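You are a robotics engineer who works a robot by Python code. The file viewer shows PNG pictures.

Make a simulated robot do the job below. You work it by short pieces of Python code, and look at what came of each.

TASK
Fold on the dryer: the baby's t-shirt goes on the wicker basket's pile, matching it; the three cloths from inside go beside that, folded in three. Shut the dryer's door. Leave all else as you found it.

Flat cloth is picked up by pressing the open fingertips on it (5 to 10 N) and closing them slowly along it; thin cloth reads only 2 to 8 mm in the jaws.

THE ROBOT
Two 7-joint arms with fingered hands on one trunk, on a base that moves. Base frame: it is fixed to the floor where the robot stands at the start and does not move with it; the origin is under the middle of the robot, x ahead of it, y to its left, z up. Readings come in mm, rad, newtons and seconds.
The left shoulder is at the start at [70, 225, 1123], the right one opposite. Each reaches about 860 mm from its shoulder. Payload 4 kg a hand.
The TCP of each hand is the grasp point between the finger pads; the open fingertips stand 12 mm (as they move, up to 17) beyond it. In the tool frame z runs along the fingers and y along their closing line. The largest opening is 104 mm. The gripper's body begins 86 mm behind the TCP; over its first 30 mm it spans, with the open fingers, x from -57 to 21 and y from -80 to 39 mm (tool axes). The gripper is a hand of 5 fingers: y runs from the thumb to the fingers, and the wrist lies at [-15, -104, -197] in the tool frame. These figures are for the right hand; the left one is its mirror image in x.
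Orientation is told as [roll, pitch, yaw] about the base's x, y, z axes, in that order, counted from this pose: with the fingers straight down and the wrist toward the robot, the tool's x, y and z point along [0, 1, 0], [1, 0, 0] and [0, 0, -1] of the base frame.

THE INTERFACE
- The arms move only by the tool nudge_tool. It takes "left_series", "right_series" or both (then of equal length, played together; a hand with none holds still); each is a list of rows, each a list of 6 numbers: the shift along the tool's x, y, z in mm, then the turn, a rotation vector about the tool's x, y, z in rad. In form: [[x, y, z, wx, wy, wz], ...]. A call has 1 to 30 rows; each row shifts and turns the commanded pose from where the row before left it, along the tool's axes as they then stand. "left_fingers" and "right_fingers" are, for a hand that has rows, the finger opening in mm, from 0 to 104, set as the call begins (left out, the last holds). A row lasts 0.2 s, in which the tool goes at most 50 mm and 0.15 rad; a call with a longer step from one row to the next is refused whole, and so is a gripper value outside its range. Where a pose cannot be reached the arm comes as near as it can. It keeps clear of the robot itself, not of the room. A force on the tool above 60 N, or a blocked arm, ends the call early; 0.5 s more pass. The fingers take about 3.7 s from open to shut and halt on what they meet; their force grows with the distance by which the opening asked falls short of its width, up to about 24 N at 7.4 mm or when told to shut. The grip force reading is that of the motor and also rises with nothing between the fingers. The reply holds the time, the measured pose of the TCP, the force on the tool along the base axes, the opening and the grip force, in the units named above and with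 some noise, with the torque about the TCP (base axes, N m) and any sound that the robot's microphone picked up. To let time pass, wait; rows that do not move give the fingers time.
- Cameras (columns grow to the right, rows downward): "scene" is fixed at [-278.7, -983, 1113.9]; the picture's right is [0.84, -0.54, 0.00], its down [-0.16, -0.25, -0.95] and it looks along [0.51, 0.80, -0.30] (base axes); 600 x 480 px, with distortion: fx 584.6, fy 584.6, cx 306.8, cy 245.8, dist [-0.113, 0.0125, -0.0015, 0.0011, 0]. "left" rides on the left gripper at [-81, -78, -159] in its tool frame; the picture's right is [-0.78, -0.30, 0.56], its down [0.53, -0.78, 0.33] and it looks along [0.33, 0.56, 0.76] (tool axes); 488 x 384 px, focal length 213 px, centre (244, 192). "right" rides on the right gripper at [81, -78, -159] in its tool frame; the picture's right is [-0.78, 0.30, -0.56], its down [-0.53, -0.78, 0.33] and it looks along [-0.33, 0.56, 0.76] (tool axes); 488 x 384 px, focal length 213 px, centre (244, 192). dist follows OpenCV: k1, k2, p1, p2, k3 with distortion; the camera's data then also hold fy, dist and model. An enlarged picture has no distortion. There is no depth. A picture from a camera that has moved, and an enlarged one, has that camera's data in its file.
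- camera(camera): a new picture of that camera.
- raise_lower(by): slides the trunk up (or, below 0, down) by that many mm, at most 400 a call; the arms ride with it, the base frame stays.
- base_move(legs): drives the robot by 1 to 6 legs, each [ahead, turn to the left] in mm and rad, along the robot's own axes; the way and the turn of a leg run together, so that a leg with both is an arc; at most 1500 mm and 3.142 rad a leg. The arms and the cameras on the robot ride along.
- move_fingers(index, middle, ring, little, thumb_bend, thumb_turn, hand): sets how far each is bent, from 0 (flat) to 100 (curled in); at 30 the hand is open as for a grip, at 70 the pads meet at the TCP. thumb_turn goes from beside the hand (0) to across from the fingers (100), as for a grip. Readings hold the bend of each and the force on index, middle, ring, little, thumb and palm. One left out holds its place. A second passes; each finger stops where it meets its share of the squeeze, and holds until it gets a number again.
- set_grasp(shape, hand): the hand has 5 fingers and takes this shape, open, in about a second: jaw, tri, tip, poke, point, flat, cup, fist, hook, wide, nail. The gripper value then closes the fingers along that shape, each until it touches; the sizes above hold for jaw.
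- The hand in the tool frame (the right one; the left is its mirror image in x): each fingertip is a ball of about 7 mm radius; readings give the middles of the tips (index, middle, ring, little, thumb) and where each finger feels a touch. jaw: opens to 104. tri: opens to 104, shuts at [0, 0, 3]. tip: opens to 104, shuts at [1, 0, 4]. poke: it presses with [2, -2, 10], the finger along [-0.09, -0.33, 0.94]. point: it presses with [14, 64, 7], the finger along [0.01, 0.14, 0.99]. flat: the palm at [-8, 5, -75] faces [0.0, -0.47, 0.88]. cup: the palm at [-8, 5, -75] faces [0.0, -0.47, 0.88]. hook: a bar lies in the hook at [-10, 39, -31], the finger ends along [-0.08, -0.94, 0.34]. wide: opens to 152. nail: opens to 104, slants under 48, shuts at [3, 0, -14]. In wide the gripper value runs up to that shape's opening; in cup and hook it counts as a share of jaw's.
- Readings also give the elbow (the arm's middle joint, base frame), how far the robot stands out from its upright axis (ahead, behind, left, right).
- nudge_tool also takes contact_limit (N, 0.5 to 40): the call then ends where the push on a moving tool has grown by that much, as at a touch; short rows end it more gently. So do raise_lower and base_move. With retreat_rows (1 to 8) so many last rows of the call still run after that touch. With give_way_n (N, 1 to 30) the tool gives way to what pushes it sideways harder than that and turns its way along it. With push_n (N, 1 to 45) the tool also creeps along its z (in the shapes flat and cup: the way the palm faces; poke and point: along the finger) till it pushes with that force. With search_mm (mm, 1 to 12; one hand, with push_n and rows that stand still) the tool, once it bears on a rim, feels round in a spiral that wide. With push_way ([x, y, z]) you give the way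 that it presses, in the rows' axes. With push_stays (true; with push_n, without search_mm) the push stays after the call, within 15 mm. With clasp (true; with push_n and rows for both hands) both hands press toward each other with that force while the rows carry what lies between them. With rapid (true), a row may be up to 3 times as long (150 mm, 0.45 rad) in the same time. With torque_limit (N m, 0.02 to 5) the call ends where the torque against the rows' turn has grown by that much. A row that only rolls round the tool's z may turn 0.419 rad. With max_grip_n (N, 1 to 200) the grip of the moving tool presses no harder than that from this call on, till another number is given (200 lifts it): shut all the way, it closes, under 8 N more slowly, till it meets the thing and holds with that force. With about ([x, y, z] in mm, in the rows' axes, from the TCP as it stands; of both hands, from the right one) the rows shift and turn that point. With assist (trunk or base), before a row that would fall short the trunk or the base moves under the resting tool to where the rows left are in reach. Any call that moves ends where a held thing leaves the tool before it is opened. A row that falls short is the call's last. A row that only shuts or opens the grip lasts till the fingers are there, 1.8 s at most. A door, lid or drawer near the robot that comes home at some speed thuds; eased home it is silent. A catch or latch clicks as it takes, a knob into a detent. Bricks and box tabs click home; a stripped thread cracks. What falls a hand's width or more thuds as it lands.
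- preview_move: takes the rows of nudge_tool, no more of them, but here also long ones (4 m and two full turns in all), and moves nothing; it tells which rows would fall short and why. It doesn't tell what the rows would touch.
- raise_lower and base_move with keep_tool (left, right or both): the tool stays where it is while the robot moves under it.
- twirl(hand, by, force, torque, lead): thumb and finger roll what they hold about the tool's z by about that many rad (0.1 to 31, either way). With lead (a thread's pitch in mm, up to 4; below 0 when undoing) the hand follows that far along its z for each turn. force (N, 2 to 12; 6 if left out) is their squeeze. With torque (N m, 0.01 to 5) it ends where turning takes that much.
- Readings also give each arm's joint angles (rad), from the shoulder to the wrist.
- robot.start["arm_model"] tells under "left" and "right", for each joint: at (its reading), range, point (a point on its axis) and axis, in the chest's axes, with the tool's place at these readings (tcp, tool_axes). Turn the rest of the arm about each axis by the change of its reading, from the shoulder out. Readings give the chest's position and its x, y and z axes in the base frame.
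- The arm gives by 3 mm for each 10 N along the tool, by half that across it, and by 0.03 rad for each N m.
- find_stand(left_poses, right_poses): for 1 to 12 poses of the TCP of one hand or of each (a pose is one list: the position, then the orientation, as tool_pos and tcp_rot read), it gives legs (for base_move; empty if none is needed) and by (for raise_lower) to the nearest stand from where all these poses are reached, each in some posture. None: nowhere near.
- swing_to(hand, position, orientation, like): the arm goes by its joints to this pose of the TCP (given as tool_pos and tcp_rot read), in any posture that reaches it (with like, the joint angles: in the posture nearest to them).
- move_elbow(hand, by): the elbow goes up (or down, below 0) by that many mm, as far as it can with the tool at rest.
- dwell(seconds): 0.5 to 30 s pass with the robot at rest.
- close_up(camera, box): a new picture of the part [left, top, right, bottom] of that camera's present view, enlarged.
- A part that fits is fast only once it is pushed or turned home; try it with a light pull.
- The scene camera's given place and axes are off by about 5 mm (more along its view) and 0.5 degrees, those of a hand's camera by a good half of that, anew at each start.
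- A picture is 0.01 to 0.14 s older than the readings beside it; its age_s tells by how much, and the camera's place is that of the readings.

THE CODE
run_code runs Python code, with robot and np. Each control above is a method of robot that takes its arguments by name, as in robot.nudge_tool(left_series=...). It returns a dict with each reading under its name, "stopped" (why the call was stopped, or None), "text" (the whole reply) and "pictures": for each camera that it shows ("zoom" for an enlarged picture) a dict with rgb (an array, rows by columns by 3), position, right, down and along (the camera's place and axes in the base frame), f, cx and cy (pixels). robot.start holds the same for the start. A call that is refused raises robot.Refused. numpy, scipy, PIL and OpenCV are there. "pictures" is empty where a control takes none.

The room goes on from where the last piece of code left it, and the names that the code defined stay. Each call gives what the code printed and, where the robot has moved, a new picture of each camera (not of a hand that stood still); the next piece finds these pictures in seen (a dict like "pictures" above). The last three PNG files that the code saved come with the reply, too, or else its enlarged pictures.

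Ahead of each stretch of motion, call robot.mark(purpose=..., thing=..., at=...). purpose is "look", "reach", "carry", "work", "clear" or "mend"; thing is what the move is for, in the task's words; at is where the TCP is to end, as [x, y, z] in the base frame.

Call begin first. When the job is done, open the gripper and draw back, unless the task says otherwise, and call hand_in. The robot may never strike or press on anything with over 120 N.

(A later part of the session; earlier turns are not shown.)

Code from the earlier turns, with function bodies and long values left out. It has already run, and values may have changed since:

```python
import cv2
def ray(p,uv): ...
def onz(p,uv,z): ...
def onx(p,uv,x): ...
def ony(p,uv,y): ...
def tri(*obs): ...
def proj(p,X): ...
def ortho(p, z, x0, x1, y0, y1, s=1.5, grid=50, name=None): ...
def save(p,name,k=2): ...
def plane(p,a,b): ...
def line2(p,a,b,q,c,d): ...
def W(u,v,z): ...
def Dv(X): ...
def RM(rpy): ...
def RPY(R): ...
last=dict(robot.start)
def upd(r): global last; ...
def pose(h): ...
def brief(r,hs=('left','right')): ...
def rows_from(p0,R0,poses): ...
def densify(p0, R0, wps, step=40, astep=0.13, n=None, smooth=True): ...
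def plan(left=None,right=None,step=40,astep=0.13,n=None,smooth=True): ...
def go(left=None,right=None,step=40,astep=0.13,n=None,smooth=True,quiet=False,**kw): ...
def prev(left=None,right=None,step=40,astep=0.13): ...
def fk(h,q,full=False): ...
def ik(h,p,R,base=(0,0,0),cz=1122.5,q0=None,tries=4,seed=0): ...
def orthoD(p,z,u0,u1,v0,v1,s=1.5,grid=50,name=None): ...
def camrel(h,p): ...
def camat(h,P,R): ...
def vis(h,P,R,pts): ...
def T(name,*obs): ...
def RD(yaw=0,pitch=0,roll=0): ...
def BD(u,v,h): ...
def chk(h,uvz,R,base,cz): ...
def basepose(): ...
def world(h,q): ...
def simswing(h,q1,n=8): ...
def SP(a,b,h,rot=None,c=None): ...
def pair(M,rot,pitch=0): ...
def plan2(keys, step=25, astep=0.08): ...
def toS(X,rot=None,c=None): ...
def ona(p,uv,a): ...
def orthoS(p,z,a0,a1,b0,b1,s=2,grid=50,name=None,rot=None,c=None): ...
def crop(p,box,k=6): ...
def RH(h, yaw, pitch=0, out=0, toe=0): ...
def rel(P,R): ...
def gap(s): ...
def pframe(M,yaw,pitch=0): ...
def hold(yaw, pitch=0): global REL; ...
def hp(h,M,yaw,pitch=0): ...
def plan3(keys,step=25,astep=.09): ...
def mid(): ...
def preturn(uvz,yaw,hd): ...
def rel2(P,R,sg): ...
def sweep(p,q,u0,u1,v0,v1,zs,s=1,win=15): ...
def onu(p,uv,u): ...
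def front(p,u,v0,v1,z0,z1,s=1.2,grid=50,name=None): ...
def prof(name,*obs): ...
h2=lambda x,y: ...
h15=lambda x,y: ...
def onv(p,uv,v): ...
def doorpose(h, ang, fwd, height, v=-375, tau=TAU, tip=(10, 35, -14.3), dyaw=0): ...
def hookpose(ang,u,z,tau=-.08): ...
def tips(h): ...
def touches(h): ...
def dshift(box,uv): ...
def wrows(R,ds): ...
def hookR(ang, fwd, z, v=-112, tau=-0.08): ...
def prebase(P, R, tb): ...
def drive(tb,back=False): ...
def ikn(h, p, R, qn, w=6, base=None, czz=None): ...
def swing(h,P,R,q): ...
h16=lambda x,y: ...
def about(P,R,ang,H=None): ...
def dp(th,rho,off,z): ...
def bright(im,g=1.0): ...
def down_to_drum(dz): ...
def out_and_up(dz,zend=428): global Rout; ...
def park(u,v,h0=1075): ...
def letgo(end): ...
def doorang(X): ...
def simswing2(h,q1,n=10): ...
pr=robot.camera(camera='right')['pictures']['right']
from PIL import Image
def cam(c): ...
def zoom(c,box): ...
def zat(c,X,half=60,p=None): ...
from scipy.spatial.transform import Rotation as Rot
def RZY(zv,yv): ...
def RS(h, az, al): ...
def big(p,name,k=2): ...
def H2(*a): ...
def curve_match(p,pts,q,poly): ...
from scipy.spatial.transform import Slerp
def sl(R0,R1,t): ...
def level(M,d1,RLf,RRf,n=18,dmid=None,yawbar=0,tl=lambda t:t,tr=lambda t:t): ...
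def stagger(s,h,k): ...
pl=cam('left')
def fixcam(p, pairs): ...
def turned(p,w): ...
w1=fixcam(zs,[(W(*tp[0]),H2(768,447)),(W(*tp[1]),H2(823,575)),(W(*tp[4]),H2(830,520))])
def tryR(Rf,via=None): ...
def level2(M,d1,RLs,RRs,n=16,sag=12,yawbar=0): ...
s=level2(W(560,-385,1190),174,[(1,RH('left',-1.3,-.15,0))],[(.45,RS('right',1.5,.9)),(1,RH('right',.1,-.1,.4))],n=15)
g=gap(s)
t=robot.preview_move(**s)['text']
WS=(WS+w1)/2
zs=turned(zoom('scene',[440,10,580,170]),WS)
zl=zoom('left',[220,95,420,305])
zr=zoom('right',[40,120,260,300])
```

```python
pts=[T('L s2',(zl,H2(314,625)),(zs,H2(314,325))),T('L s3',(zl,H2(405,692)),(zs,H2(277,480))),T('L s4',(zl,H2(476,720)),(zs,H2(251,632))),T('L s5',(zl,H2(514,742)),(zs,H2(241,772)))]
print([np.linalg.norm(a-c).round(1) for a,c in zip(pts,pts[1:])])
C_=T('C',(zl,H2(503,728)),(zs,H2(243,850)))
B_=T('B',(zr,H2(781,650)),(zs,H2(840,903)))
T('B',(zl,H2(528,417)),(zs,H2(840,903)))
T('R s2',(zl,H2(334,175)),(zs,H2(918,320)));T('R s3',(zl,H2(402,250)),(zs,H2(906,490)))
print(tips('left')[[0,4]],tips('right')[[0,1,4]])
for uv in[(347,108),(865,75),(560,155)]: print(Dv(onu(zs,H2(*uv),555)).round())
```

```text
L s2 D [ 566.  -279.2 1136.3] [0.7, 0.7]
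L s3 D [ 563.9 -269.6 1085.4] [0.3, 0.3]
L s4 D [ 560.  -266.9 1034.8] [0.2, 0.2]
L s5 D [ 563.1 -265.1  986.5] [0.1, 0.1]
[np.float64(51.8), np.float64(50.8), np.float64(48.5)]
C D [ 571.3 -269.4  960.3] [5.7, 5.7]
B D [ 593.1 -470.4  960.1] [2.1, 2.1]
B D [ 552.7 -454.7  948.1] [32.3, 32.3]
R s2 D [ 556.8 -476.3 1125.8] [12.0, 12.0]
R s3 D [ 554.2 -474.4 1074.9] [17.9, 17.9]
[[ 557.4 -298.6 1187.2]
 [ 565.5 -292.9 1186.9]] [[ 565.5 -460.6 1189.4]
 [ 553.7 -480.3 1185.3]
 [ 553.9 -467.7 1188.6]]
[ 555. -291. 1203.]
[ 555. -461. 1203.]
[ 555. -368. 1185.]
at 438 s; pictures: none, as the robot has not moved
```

```python
a=[Dv(onz(zl,H2(*q),1085))[:2] for q in[(405,692),(425,655),(445,605),(466,560),(476,510),(476,475)]]
c=[Dv(onz(zr,H2(*q),1085))[:2] for q in[(300,513),(350,520),(420,527),(490,545),(560,572),(605,605),(640,636),(680,646),(715,632),(760,600),(800,572),(835,550)]]
print(np.round(a),np.round(c))
cur=np.array(a[:3]+c[1:]);print(np.linalg.norm(np.diff(cur,axis=0),axis=1).sum())
c=np.array([Dv(onz(zr,H2(*q),1183))[:2] for q in[(68,165),(100,195),(160,228),(250,258),(370,285),(480,320),(570,362),(650,420),(710,452),(760,460),(810,450)]]);print(c.round(),np.linalg.norm(np.diff(c,axis=0),axis=1).sum())
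```

```text
[[ 564. -269.]
 [ 556. -280.]
 [ 546. -294.]
 [ 537. -307.]
 [ 531. -323.]
 [ 529. -335.]] [[ 526. -331.]
 [ 530. -344.]
 [ 537. -361.]
 [ 542. -381.]
 [ 544. -403.]
 [ 541. -420.]
 [ 538. -433.]
 [ 541. -445.]
 [ 549. -452.]
 [ 563. -459.]
 [ 577. -466.]
 [ 588. -473.]]
241.9684395407473
[[ 543. -286.]
 [ 541. -298.]
 [ 540. -313.]
 [ 543. -332.]
 [ 550. -356.]
 [ 554. -380.]
 [ 555. -402.]
 [ 551. -424.]
 [ 550. -439.]
 [ 554. -449.]
 [ 561. -458.]] 177.00946959150937
at 438 s; pictures: none, as the robot has not moved
```

```python
from scipy.optimize import minimize
def foldsim(path,Lh=232,lb=17,N=46,step=6,show=None):
    # free edge pinned at x=0 on the table; the hand holds the point Lh along the cloth
    ds=Lh/N;B=lb**3
    th=np.r_[np.linspace(0,np.pi/2,8),np.full(N-8,np.pi/2)]
    def E(th,H):
        c,s=np.cos(th),np.sin(th);x=np.cumsum(c)*ds;z=np.cumsum(s)*ds
        d=np.diff(th);zn=np.minimum(z,0);K=30;KH=60
        e=B*(d*d).sum()/2/ds+z.sum()*ds+K*(zn*zn).sum()/2+KH*((x[-1]-H[0])**2+(z[-1]-H[1])**2)/2
        gz=ds+K*zn;gz[-1]+=KH*(z[-1]-H[1]);gx=KH*(x[-1]-H[0])
        g=np.cumsum(gz[::-1])[::-1]*c*ds-gx*s*ds;g[1:]+=B*d/ds;g[:-1]-=B*d/ds
        return e,g
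    P=np.array(path,float);out=[]
    for a,c in zip(P,P[1:]):
        n=int(np.ceil(np.linalg.norm(c-a)/step));fm=0
        for t in np.linspace(0,1,n+1):
            H=a+(c-a)*t;th=minimize(E,th,args=(H,),jac=True,method='L-BFGS-B',options=dict(maxiter=600,maxcor=30)).x
            x=np.r_[0,np.cumsum(np.cos(th))*ds];z=np.r_[0,np.cumsum(np.sin(th))*ds];F=-60*(x[-1]-H[0]);lying=(z<lb*.7).sum()*ds
            if abs(F/lying)>abs(fm): fm=F/lying
        out.append((x,z,fm))
    return out
def drawsim(outs,name='/tmp/a.png'):
    im=np.full((len(outs)*300,900,3),255,np.uint8)
    for j,out in enumerate(outs):
        oy=290+300*j
        for xx in(0,81): cv2.line(im,(300+xx*3,oy-280),(300+xx*3,oy),(200,200,200))
        for k,(x,z,f) in enumerate(out):
            cv2.polylines(im,[np.c_[300+x*3,oy-z*3].astype(np.int32)],False,[(255,0,0),(0,160,0),(0,0,255),(0,0,0),(200,0,200),(0,170,170)][k%6],1,cv2.LINE_AA)
    Image.fromarray(im).save(name)
outs=[]
for lb in(13,19):
    o=foldsim([(30,215),(95,160),(45,125),(-5,75),(25,52),(62,22)],lb=lb);outs.append(o)
    x,z,_=o[-1];dx=np.diff(x);i=np.where(np.diff(np.sign(dx))!=0)[0]+1;print(lb,'folds x',x[i].round(),'z',z[i].round(),'F',[round(a[2],2) for a in o])
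drawsim(outs)
```

```text
13 folds x [137.] z [6.] F [np.float64(0.06), np.float64(-0.12), np.float64(-0.11), np.float64(-0.01), np.float64(-0.01)]
19 folds x [136.] z [8.] F [np.float64(-0.08), np.float64(-0.17), np.float64(-0.16), np.float64(0.01), np.float64(0.01)]
at 438 s; pictures: a.png
```

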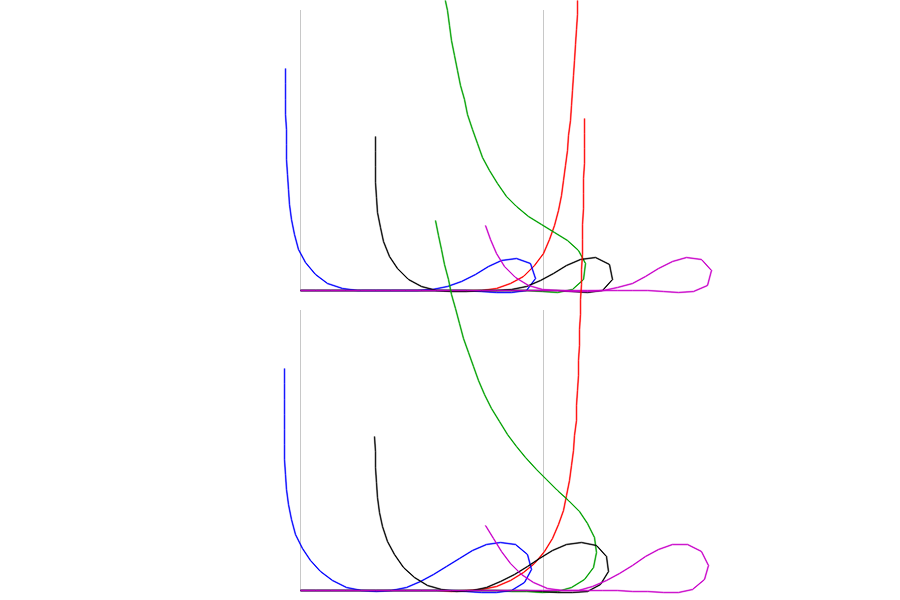

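```python
outs=[]
for lb in(13,19):
    o=foldsim([(30,215),(84,176),(60,158),(30,125),(-5,76)],lb=lb);outs.append(o)
    for x,z,f in o[1:]:
        i=x.argmax();print(lb,'fold at',x[i].round(),'material',round(i*232/46),'F',round(f,2))
drawsim(outs)
```

```text
13 fold at 80.0 material 91 F 0.11
13 fold at 85.0 material 91 F -0.13
13 fold at 77.0 material 81 F -0.09
19 fold at 83.0 material 96 F -0.14
19 fold at 92.0 material 101 F -0.18
19 fold at 77.0 material 81 F -0.17
at 438 s; pictures: a.png
```

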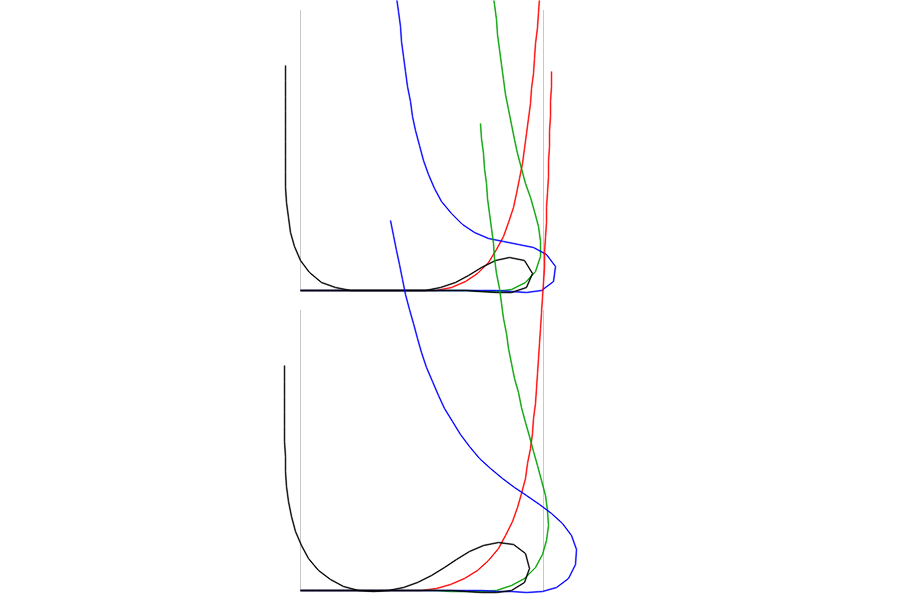

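```python
RLf=RH('left',-.35,-.15,.22);RRf=RH('right',.1,-.15,.35)
def two(keys,d,RLs,RRs,vm,step=18,yb=0):
    # keys: (u,z) of the middle between the hands; d: spacing
    e=W(-np.sin(yb),np.cos(yb),0)
    L=[(W(u,vm,z)+e*d/2,RLs[min(i,len(RLs)-1)]) for i,(u,z) in enumerate(keys)];Rr=[(W(u,vm,z)-e*d/2,RRs[min(i,len(RRs)-1)]) for i,(u,z) in enumerate(keys)]
    return L,Rr
L,Rr=two([(585,1172)],205,[RLf],[RRf],-380)
s=plan(L,Rr,step=10,astep=.11);g=gap(s);print(g);t=robot.preview_move(**s)['text'];print(t[:60])
if g.min()>10 and t.startswith('every'):
    r=upd(robot.nudge_tool(**s));brief(r);print(last['right_fingertips'],last['left_fingertips'])
    zs=turned(zoom('scene',[440,10,600,190]),WS);big(zs,'/tmp/c.png',2)
    big(cam('left'),'/tmp/a.png');big(cam('right'),'/tmp/b.png')
```

```text
[109. 114. 120. 126. 132. 139. 140. 132. 125.]
every row is in reach
left fingertips at the last pose, as n
t 440.7 stopped None
left [ 627.  -164.7 1172.4] D [ 585.4 -278.4 1172.4] [-0.215 -0.147 -0.168] F [-1.2, -1.3, 3.5] open 0.0 grip 14.1 ff [0.0, 0.1, 0.0, 0.0, 0.0, 0.0] elb [275.0, 86.0, 1232.0]
right [ 665.9 -365.5 1171.3] D [ 586.3 -482.9 1171.3] [ 0.353 -0.148  0.29 ] F [-0.7, -1.8, 2.5] open 0.0 grip 14.0 ff [0.0, 0.0, 0.0, 0.0, 0.0, 0.1] elb [466.0, -771.0, 1388.0]
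[[8.9, 8.1, 5.5], [-9.1, -5.9, 0.8], [-25.3, -4.1, -65.8], [-36.7, -5.7, -71.4], [3.7, -4.2, 2.8]] [[-2.3, -0.2, 2.9], [9.7, -3.2, -57.7], [25.8, -3.9, -65.5], [36.7, -5.3, -70.6], [7.1, -3.4, 2.7]]
at 442 s; pictures: scene, right, left, c.png, a.png, b.png
```

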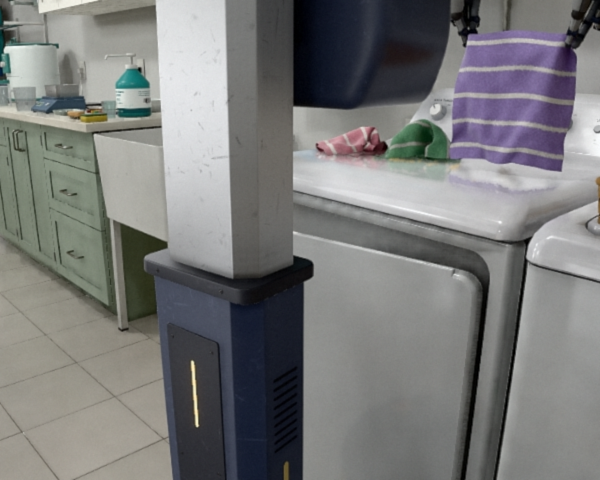

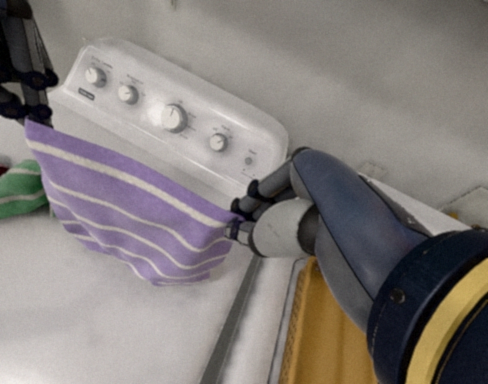

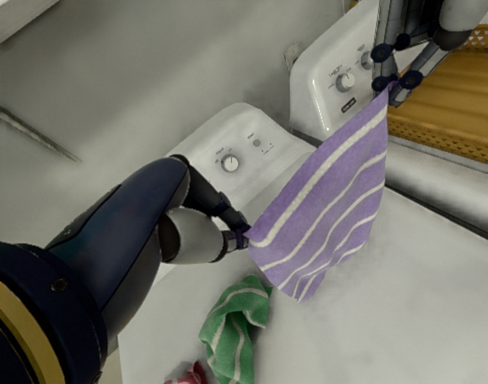

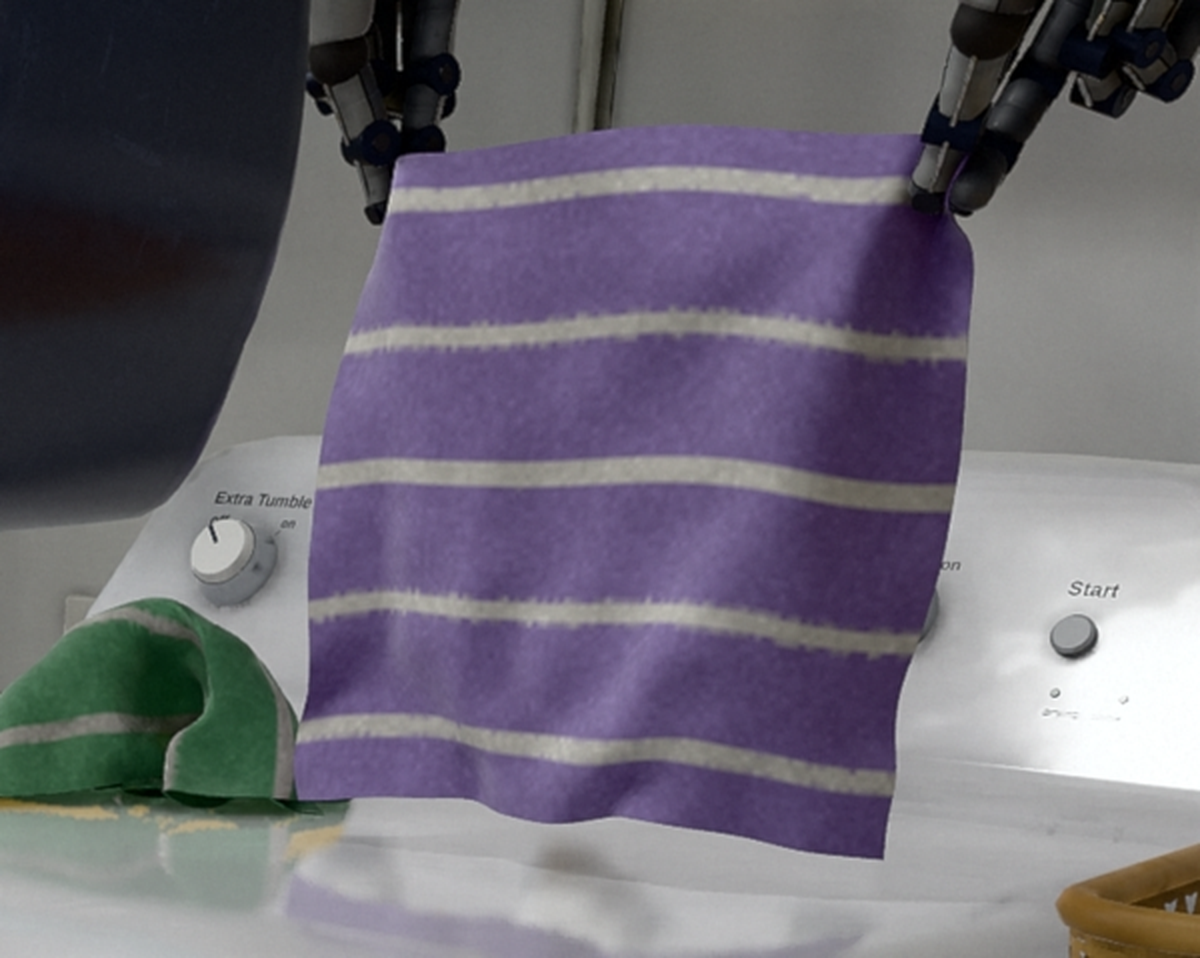

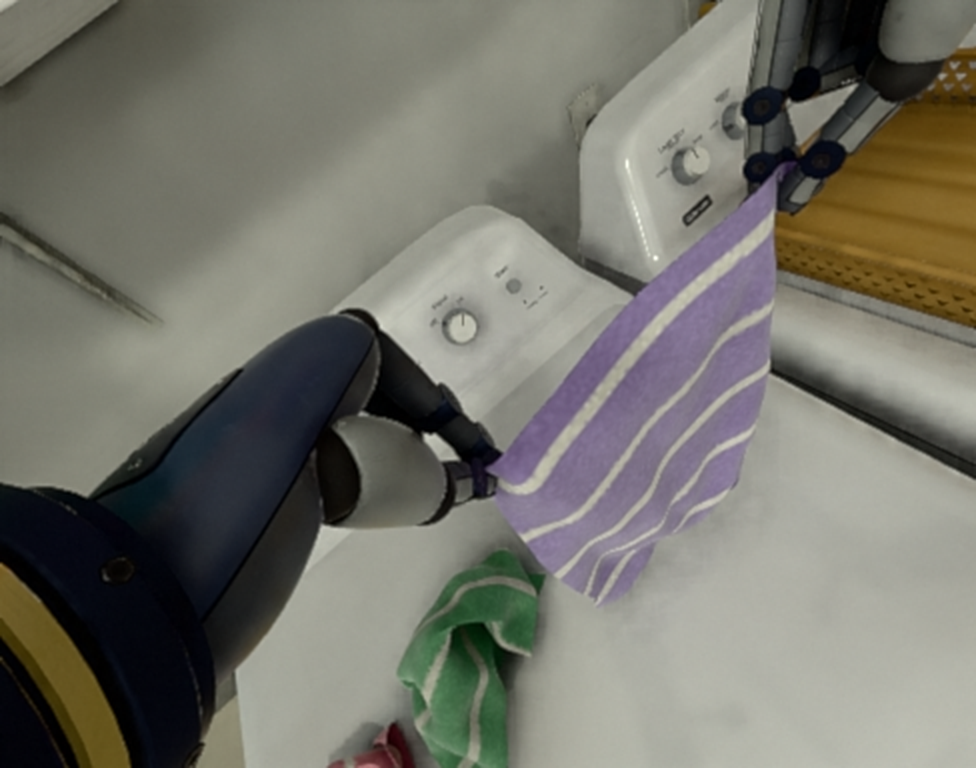

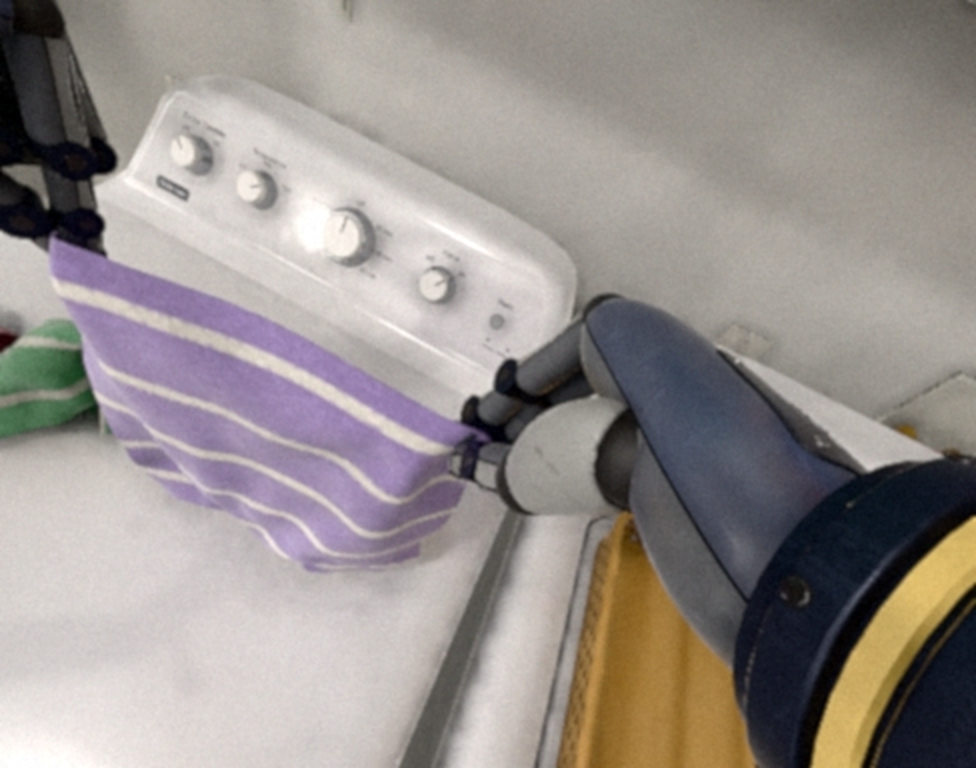

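```python
L,Rr=two([(565,1150),(525,1120),(490,1100)],204,[RLf],[RRf],-380)
s=plan(L,Rr,step=14);t=robot.preview_move(**s)['text'];print(t[:60])
def shots(box=[440,60,600,195]):
    global zs,pl,pr
    zs=turned(zoom('scene',box),WS);big(zs,'/tmp/c.png',2);pl=cam('left');pr=cam('right');big(pl,'/tmp/a.png');big(pr,'/tmp/b.png')
if t.startswith('every'):
    r=upd(robot.nudge_tool(**s));brief(r);shots()
```

```text
every row is in reach
left fingertips at the last pose, as n
t 443.8 stopped None
left [ 532.9 -182.1 1099.5] D [ 489.8 -278.  1099.5] [-0.218 -0.157 -0.161] F [0.6, -0.6, 0.5] open 0.0 grip 13.7 ff [0.1, 0.1, 0.0, 0.0, 0.1, 0.0] elb [211.0, 120.0, 1191.0]
right [ 570.5 -382.1 1100.6] D [ 489.5 -481.5 1100.6] [ 0.353 -0.154  0.283] F [0.1, -2.2, 1.5] open 0.0 grip 14.1 ff [0.1, 0.0, 0.0, 0.1, 0.0, 0.0] elb [466.0, -798.0, 1340.9]
at 444 s; pictures: scene, right, left, c.png, a.png, b.png
```

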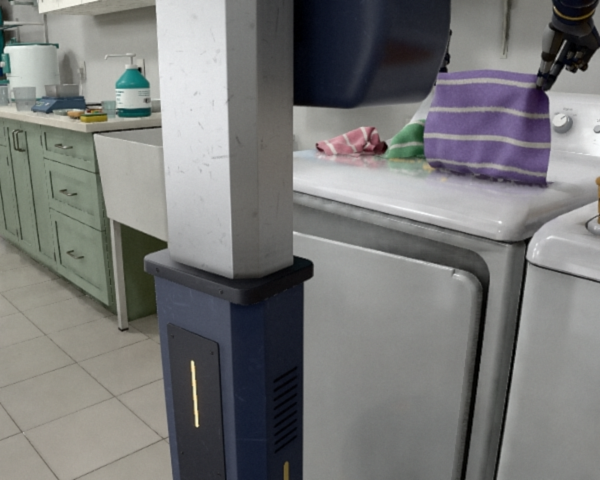

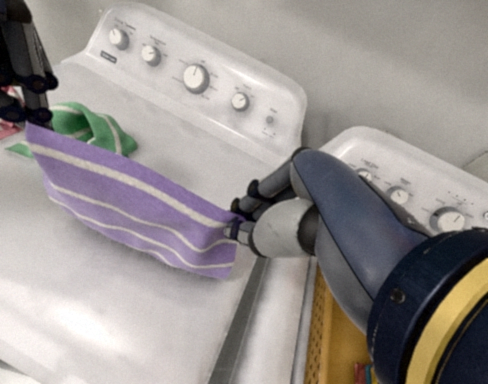

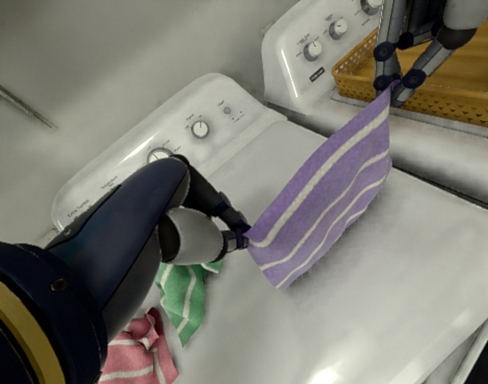

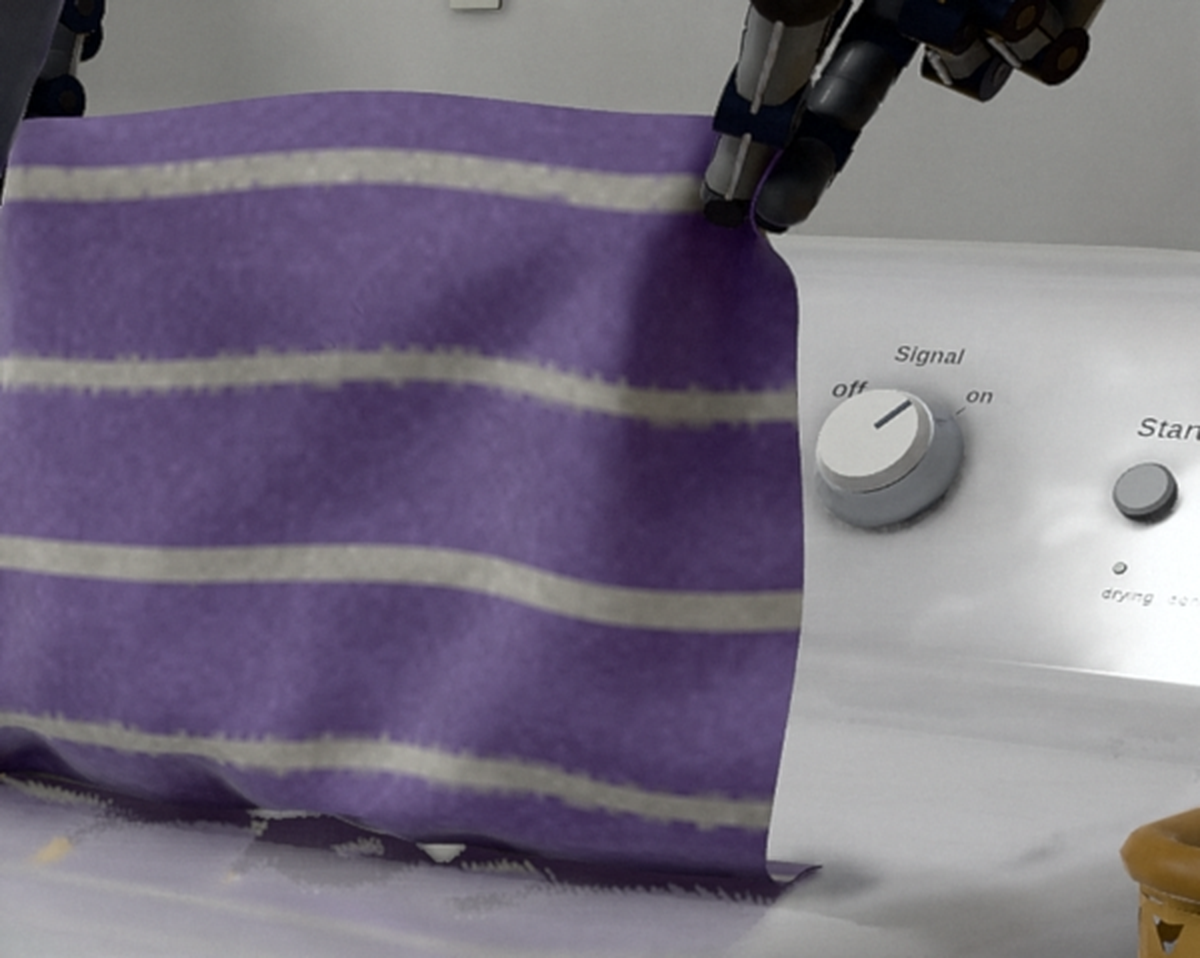

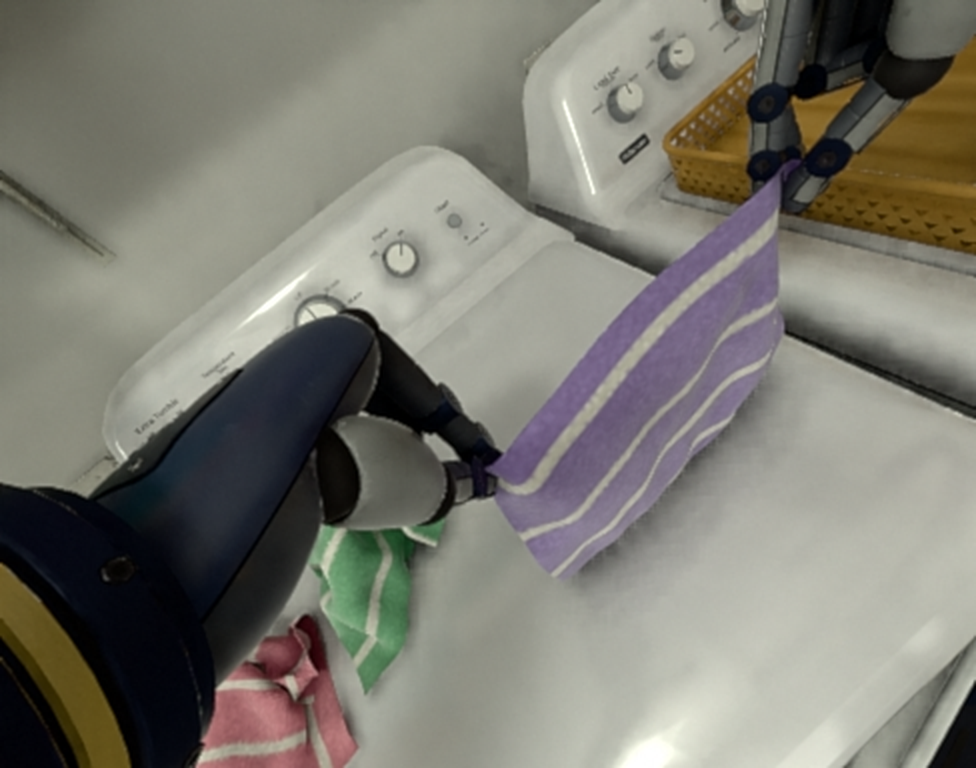

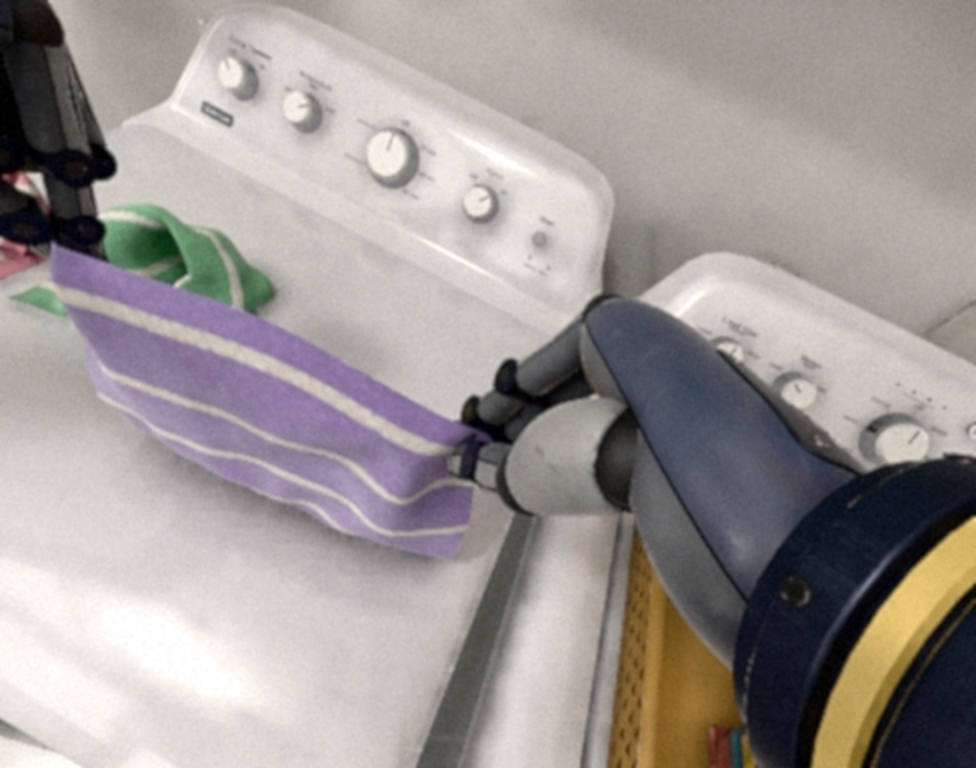

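```python
for uv in[(822,866),(768,865),(780,890),(772,815),(802,610),(797,405)]:
    print(uv,[Dv(onv(zs,H2(*uv),vv)).round() for vv in(-492,-497,-503)],Dv(onz(zs,H2(*uv),926)).round())
T('s3 right',(zs,H2(802,610)),(pr,H2(467,528)));T('s2 right',(zs,H2(797,405)),(pr,H2(473,481)))
print(Dv(onz(pr,H2(455,556),960)))
z=zoom('scene',[500,160,560,200]);big(z,'/tmp/a.png',2)
```

```text
(822, 866) [array([ 549., -492.,  930.]), array([ 537., -497.,  932.]), array([ 523., -503.,  935.])] [ 571. -483.  926.]
(768, 865) [array([ 517., -492.,  934.]), array([ 505., -497.,  936.]), array([ 492., -503.,  939.])] [ 562. -473.  926.]
(780, 890) [array([ 526., -492.,  927.]), array([ 514., -497.,  929.]), array([ 500., -503.,  932.])] [ 530. -490.  926.]
(772, 815) [array([ 516., -492.,  947.]), array([ 504., -497.,  949.]), array([ 490., -503.,  951.])] [ 638. -439.  926.]
(802, 610) [array([ 518., -492.,  998.]), array([ 507., -497.,  999.]), array([ 493., -503., 1001.])] [1118. -232.  926.]
(797, 405) [array([ 501., -492., 1048.]), array([ 490., -497., 1048.]), array([ 476., -503., 1049.])] [2262.  284.  926.]
s3 right D [ 505.7 -497.5  999.1] [0.1, 0.1]
s2 right D [ 511.4 -486.3 1046.6] [1.1, 1.1]
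[ 501.048 -501.398  960.   ]
at 444 s; pictures: a.png
```

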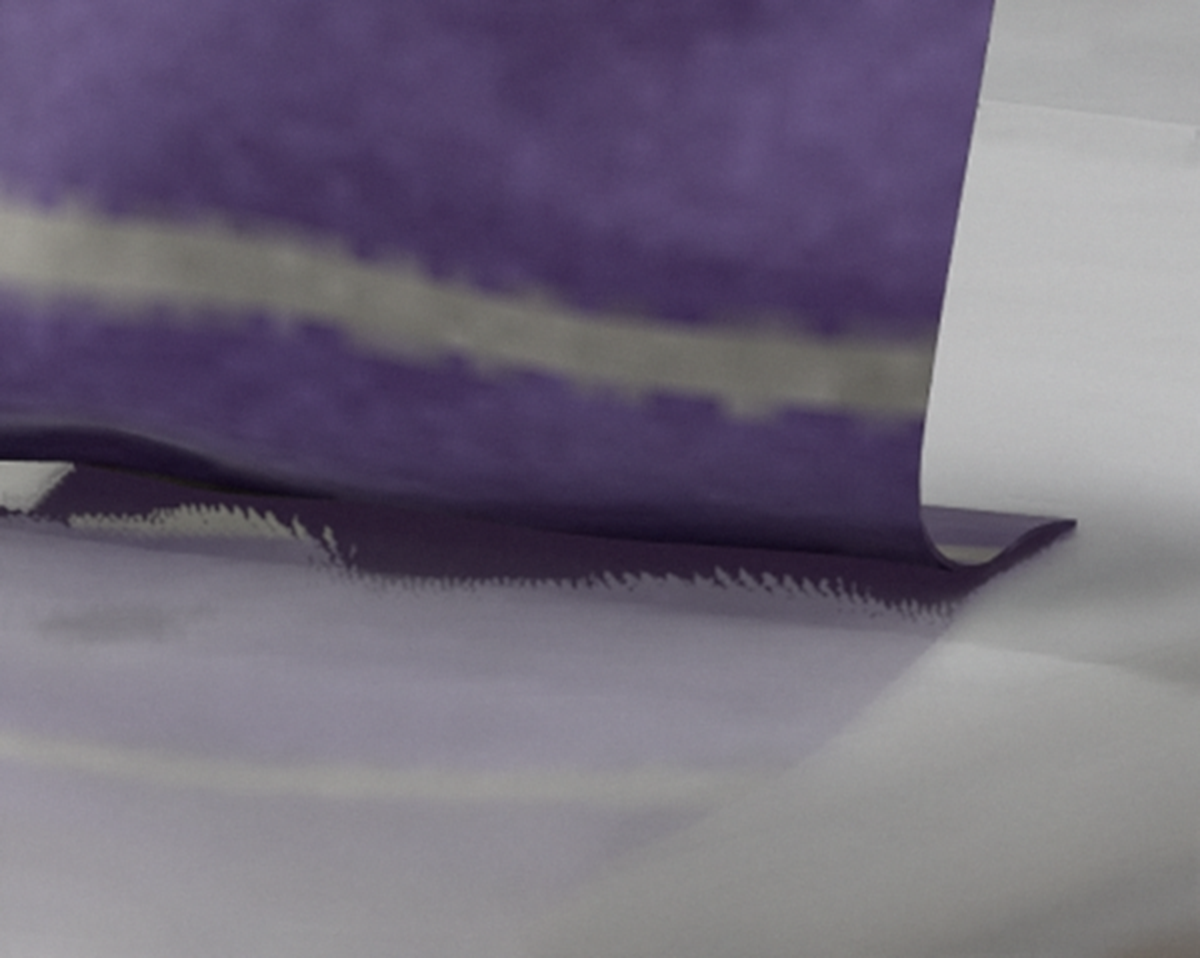

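```python
o=foldsim([(30,212),(78,174),(84,163),(66,143),(33,115),(-2,84)],Lh=229,lb=12)
for x,z,f in o[1:]:
    i=x.argmax();print('fold at',x[i].round(),'material',round(i*229/46),'F',round(f,2))
L,Rr=two([(482,1089),(501,1069),(534,1041),(569,1011)],204,[RLf],[RRf],-380)
s=plan(L,Rr,step=12);t=robot.preview_move(**s)['text'];print(t[:60])
if t.startswith('every'):
    r=upd(robot.nudge_tool(**s));brief(r);shots([450,90,600,200])
```

```text
fold at 84.0 material 229 F 0.08
fold at 90.0 material 95 F -0.1
fold at 83.0 material 85 F -0.11
fold at 73.0 material 75 F -0.03
every row is in reach
left fingertips at the last pose, as n
t 447.0 stopped None
left [ 610.6 -167.2 1010.1] D [ 568.9 -277.8 1010.1] [-0.222 -0.143 -0.162] F [-1.1, 0.6, 1.9] open 0.0 grip 14.0 ff [0.1, 0.0, 0.1, 0.0, 0.0, 0.0] elb [240.0, 93.0, 1156.0]
right [ 648.2 -366.8 1010.4] D [ 568.7 -480.9 1010.4] [ 0.347 -0.143  0.293] F [-0.4, -1.8, 1.0] open 0.0 grip 14.1 ff [0.0, 0.0, 0.1, 0.0, 0.0, 0.0] elb [501.0, -762.0, 1301.0]
at 447 s; pictures: scene, right, left, c.png, a.png, b.png
```

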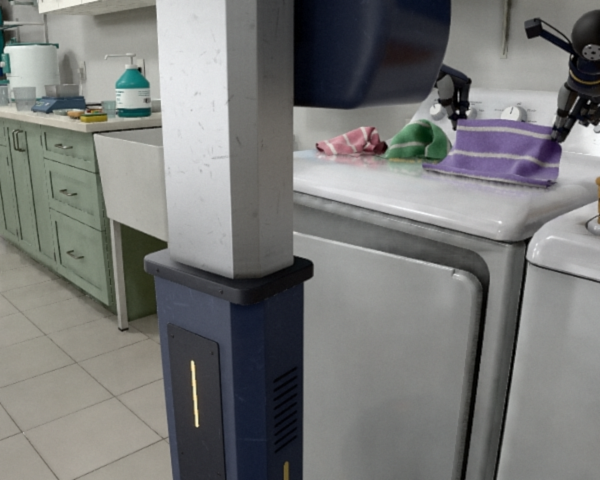

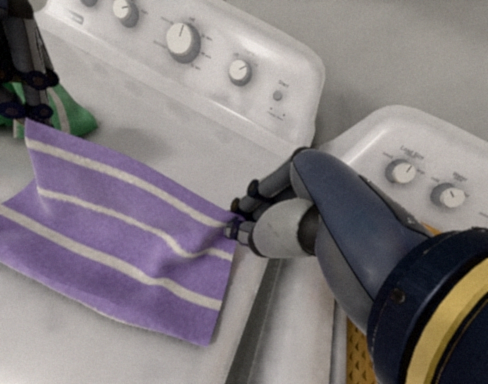

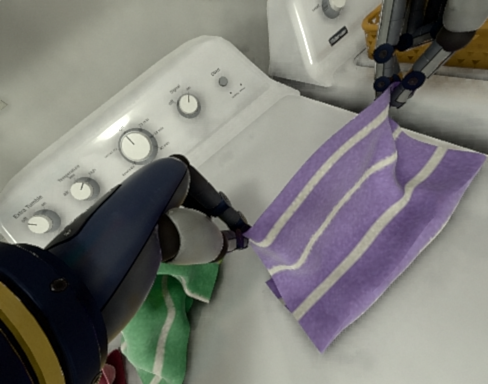

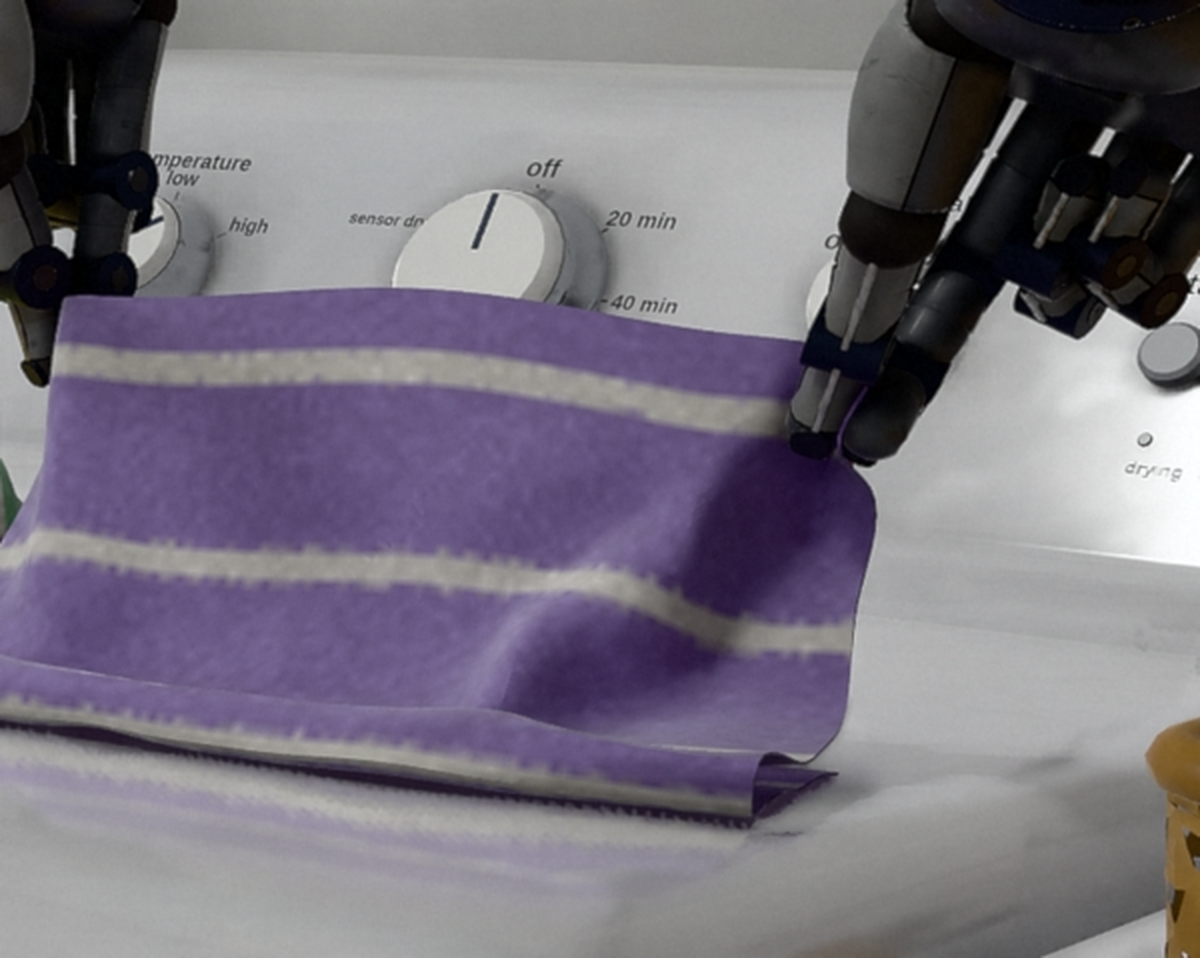

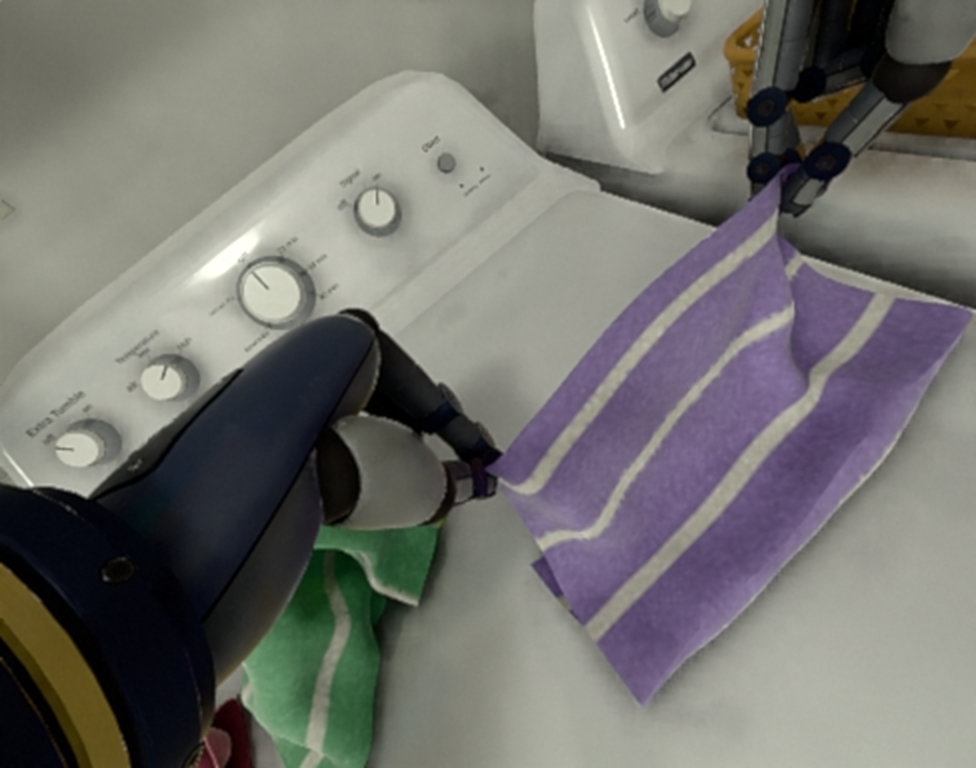

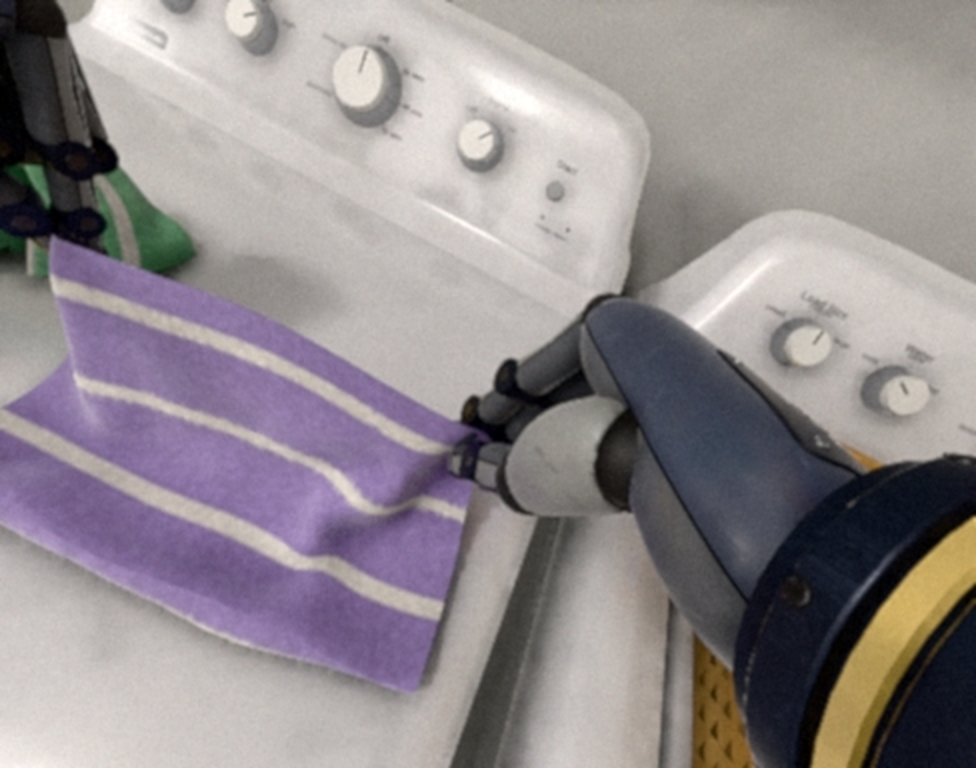

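```python
print('free L',Dv(onz(pl,H2(533,565),926)).round(),'free R',Dv(onz(zs,H2(838,773),926)).round(),Dv(onv(zs,H2(838,773),-492)).round())
print('fold',[Dv(onz(pl,H2(*q),934)).round() for q in[(644,705),(790,563),(880,462),(968,312)]],[Dv(onz(pr,H2(*q),934)).round() for q in[(0,523),(200,625),(415,691)]])
print('s3',[Dv(onz(pl,H2(*q),930)).round() for q in[(592,633),(720,497),(885,297)]],[Dv(onz(pr,H2(*q),930)).round() for q in[(0,418),(220,522),(441,611)]])
T('s2 L',(pl,H2(541,545)),(pr,H2(76,378)));T('s2 R',(pr,H2(464,515)),(zs,H2(851,638)))
T('fold R top',(pr,H2(418,688)),(zs,H2(755,765)))
print([Dv(onv(zs,H2(*q),-497)).round() for q in[(752,820),(753,770),(765,752),(805,762),(835,735),(851,690)]])
```

```text
free L [ 557. -254.  926.] free R [ 574. -487.  926.] [ 563. -492.  928.]
fold [array([ 477., -257.,  934.]), array([ 476., -346.,  934.]), array([ 478., -410.,  934.]), array([ 495., -506.,  934.])] [array([ 475., -306.,  934.]), array([ 476., -405.,  934.]), array([ 491., -504.,  934.])]
s3 [array([ 511., -258.,  930.]), array([ 515., -352.,  930.]), array([ 528., -503.,  930.])] [array([ 511., -257.,  930.]), array([ 516., -379.,  930.]), array([ 527., -501.,  930.])]
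s2 L D [ 549.2 -266.8  940.3] [6.7, 6.7]
s2 R D [ 567.  -489.2  958.7] [0.0, 0.0]
fold R top D [ 491.9 -503.5  940.3] [0.3, 0.3]
[array([ 508., -497.,  925.]), array([ 505., -497.,  937.]), array([ 511., -497.,  940.]), array([ 532., -497.,  935.]), array([ 546., -497.,  940.]), array([ 552., -497.,  949.])]
at 447 s; pictures: none, as the robot has not moved
```

```python
def ori2(t): return RH('left',-.35+.2*t,-.15-.4*t,.22),RH('right',.1,-.15-.4*t,.35-.1*t)
ks=[(566,579,1003,0),(546,561,987,.3),(518,533,968,.7),(499,514,955,1)]
L=[(W(a,-277,z),ori2(t)[0]) for a,c,z,t in ks];Rr=[(W(c,-481,z),ori2(t)[1]) for a,c,z,t in ks]
s=plan(L,Rr,step=11,astep=.07);g=gap(s);t=robot.preview_move(**s)['text'];print(g.min(),t[:60])
if t.startswith('every') and g.min()>10:
    r=upd(robot.nudge_tool(**s));brief(r);shots([430,110,600,210])
```

```text
96.0 every row is in reach
left fingertips at the last pose, as n
t 449.7 stopped None
left [ 541.8 -179.8  956.1] D [ 498.9 -277.4  956.1] [-0.218 -0.555  0.035] F [0.3, -1.7, 3.3] open 0.0 grip 13.4 ff [0.0, 0.0, 0.0, 0.0, 0.0, 0.1] elb [125.0, 83.0, 1052.0]
right [ 594.1 -376.9  954.7] D [ 513.7 -480.8  954.7] [ 0.25  -0.552  0.283] F [2.7, -2.0, 2.4] open 0.0 grip 14.0 ff [0.0, 0.0, 0.0, 0.0, 0.1, 0.0] elb [506.0, -752.0, 1210.0]
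at 450 s; pictures: scene, right, left, c.png, a.png, b.png
```

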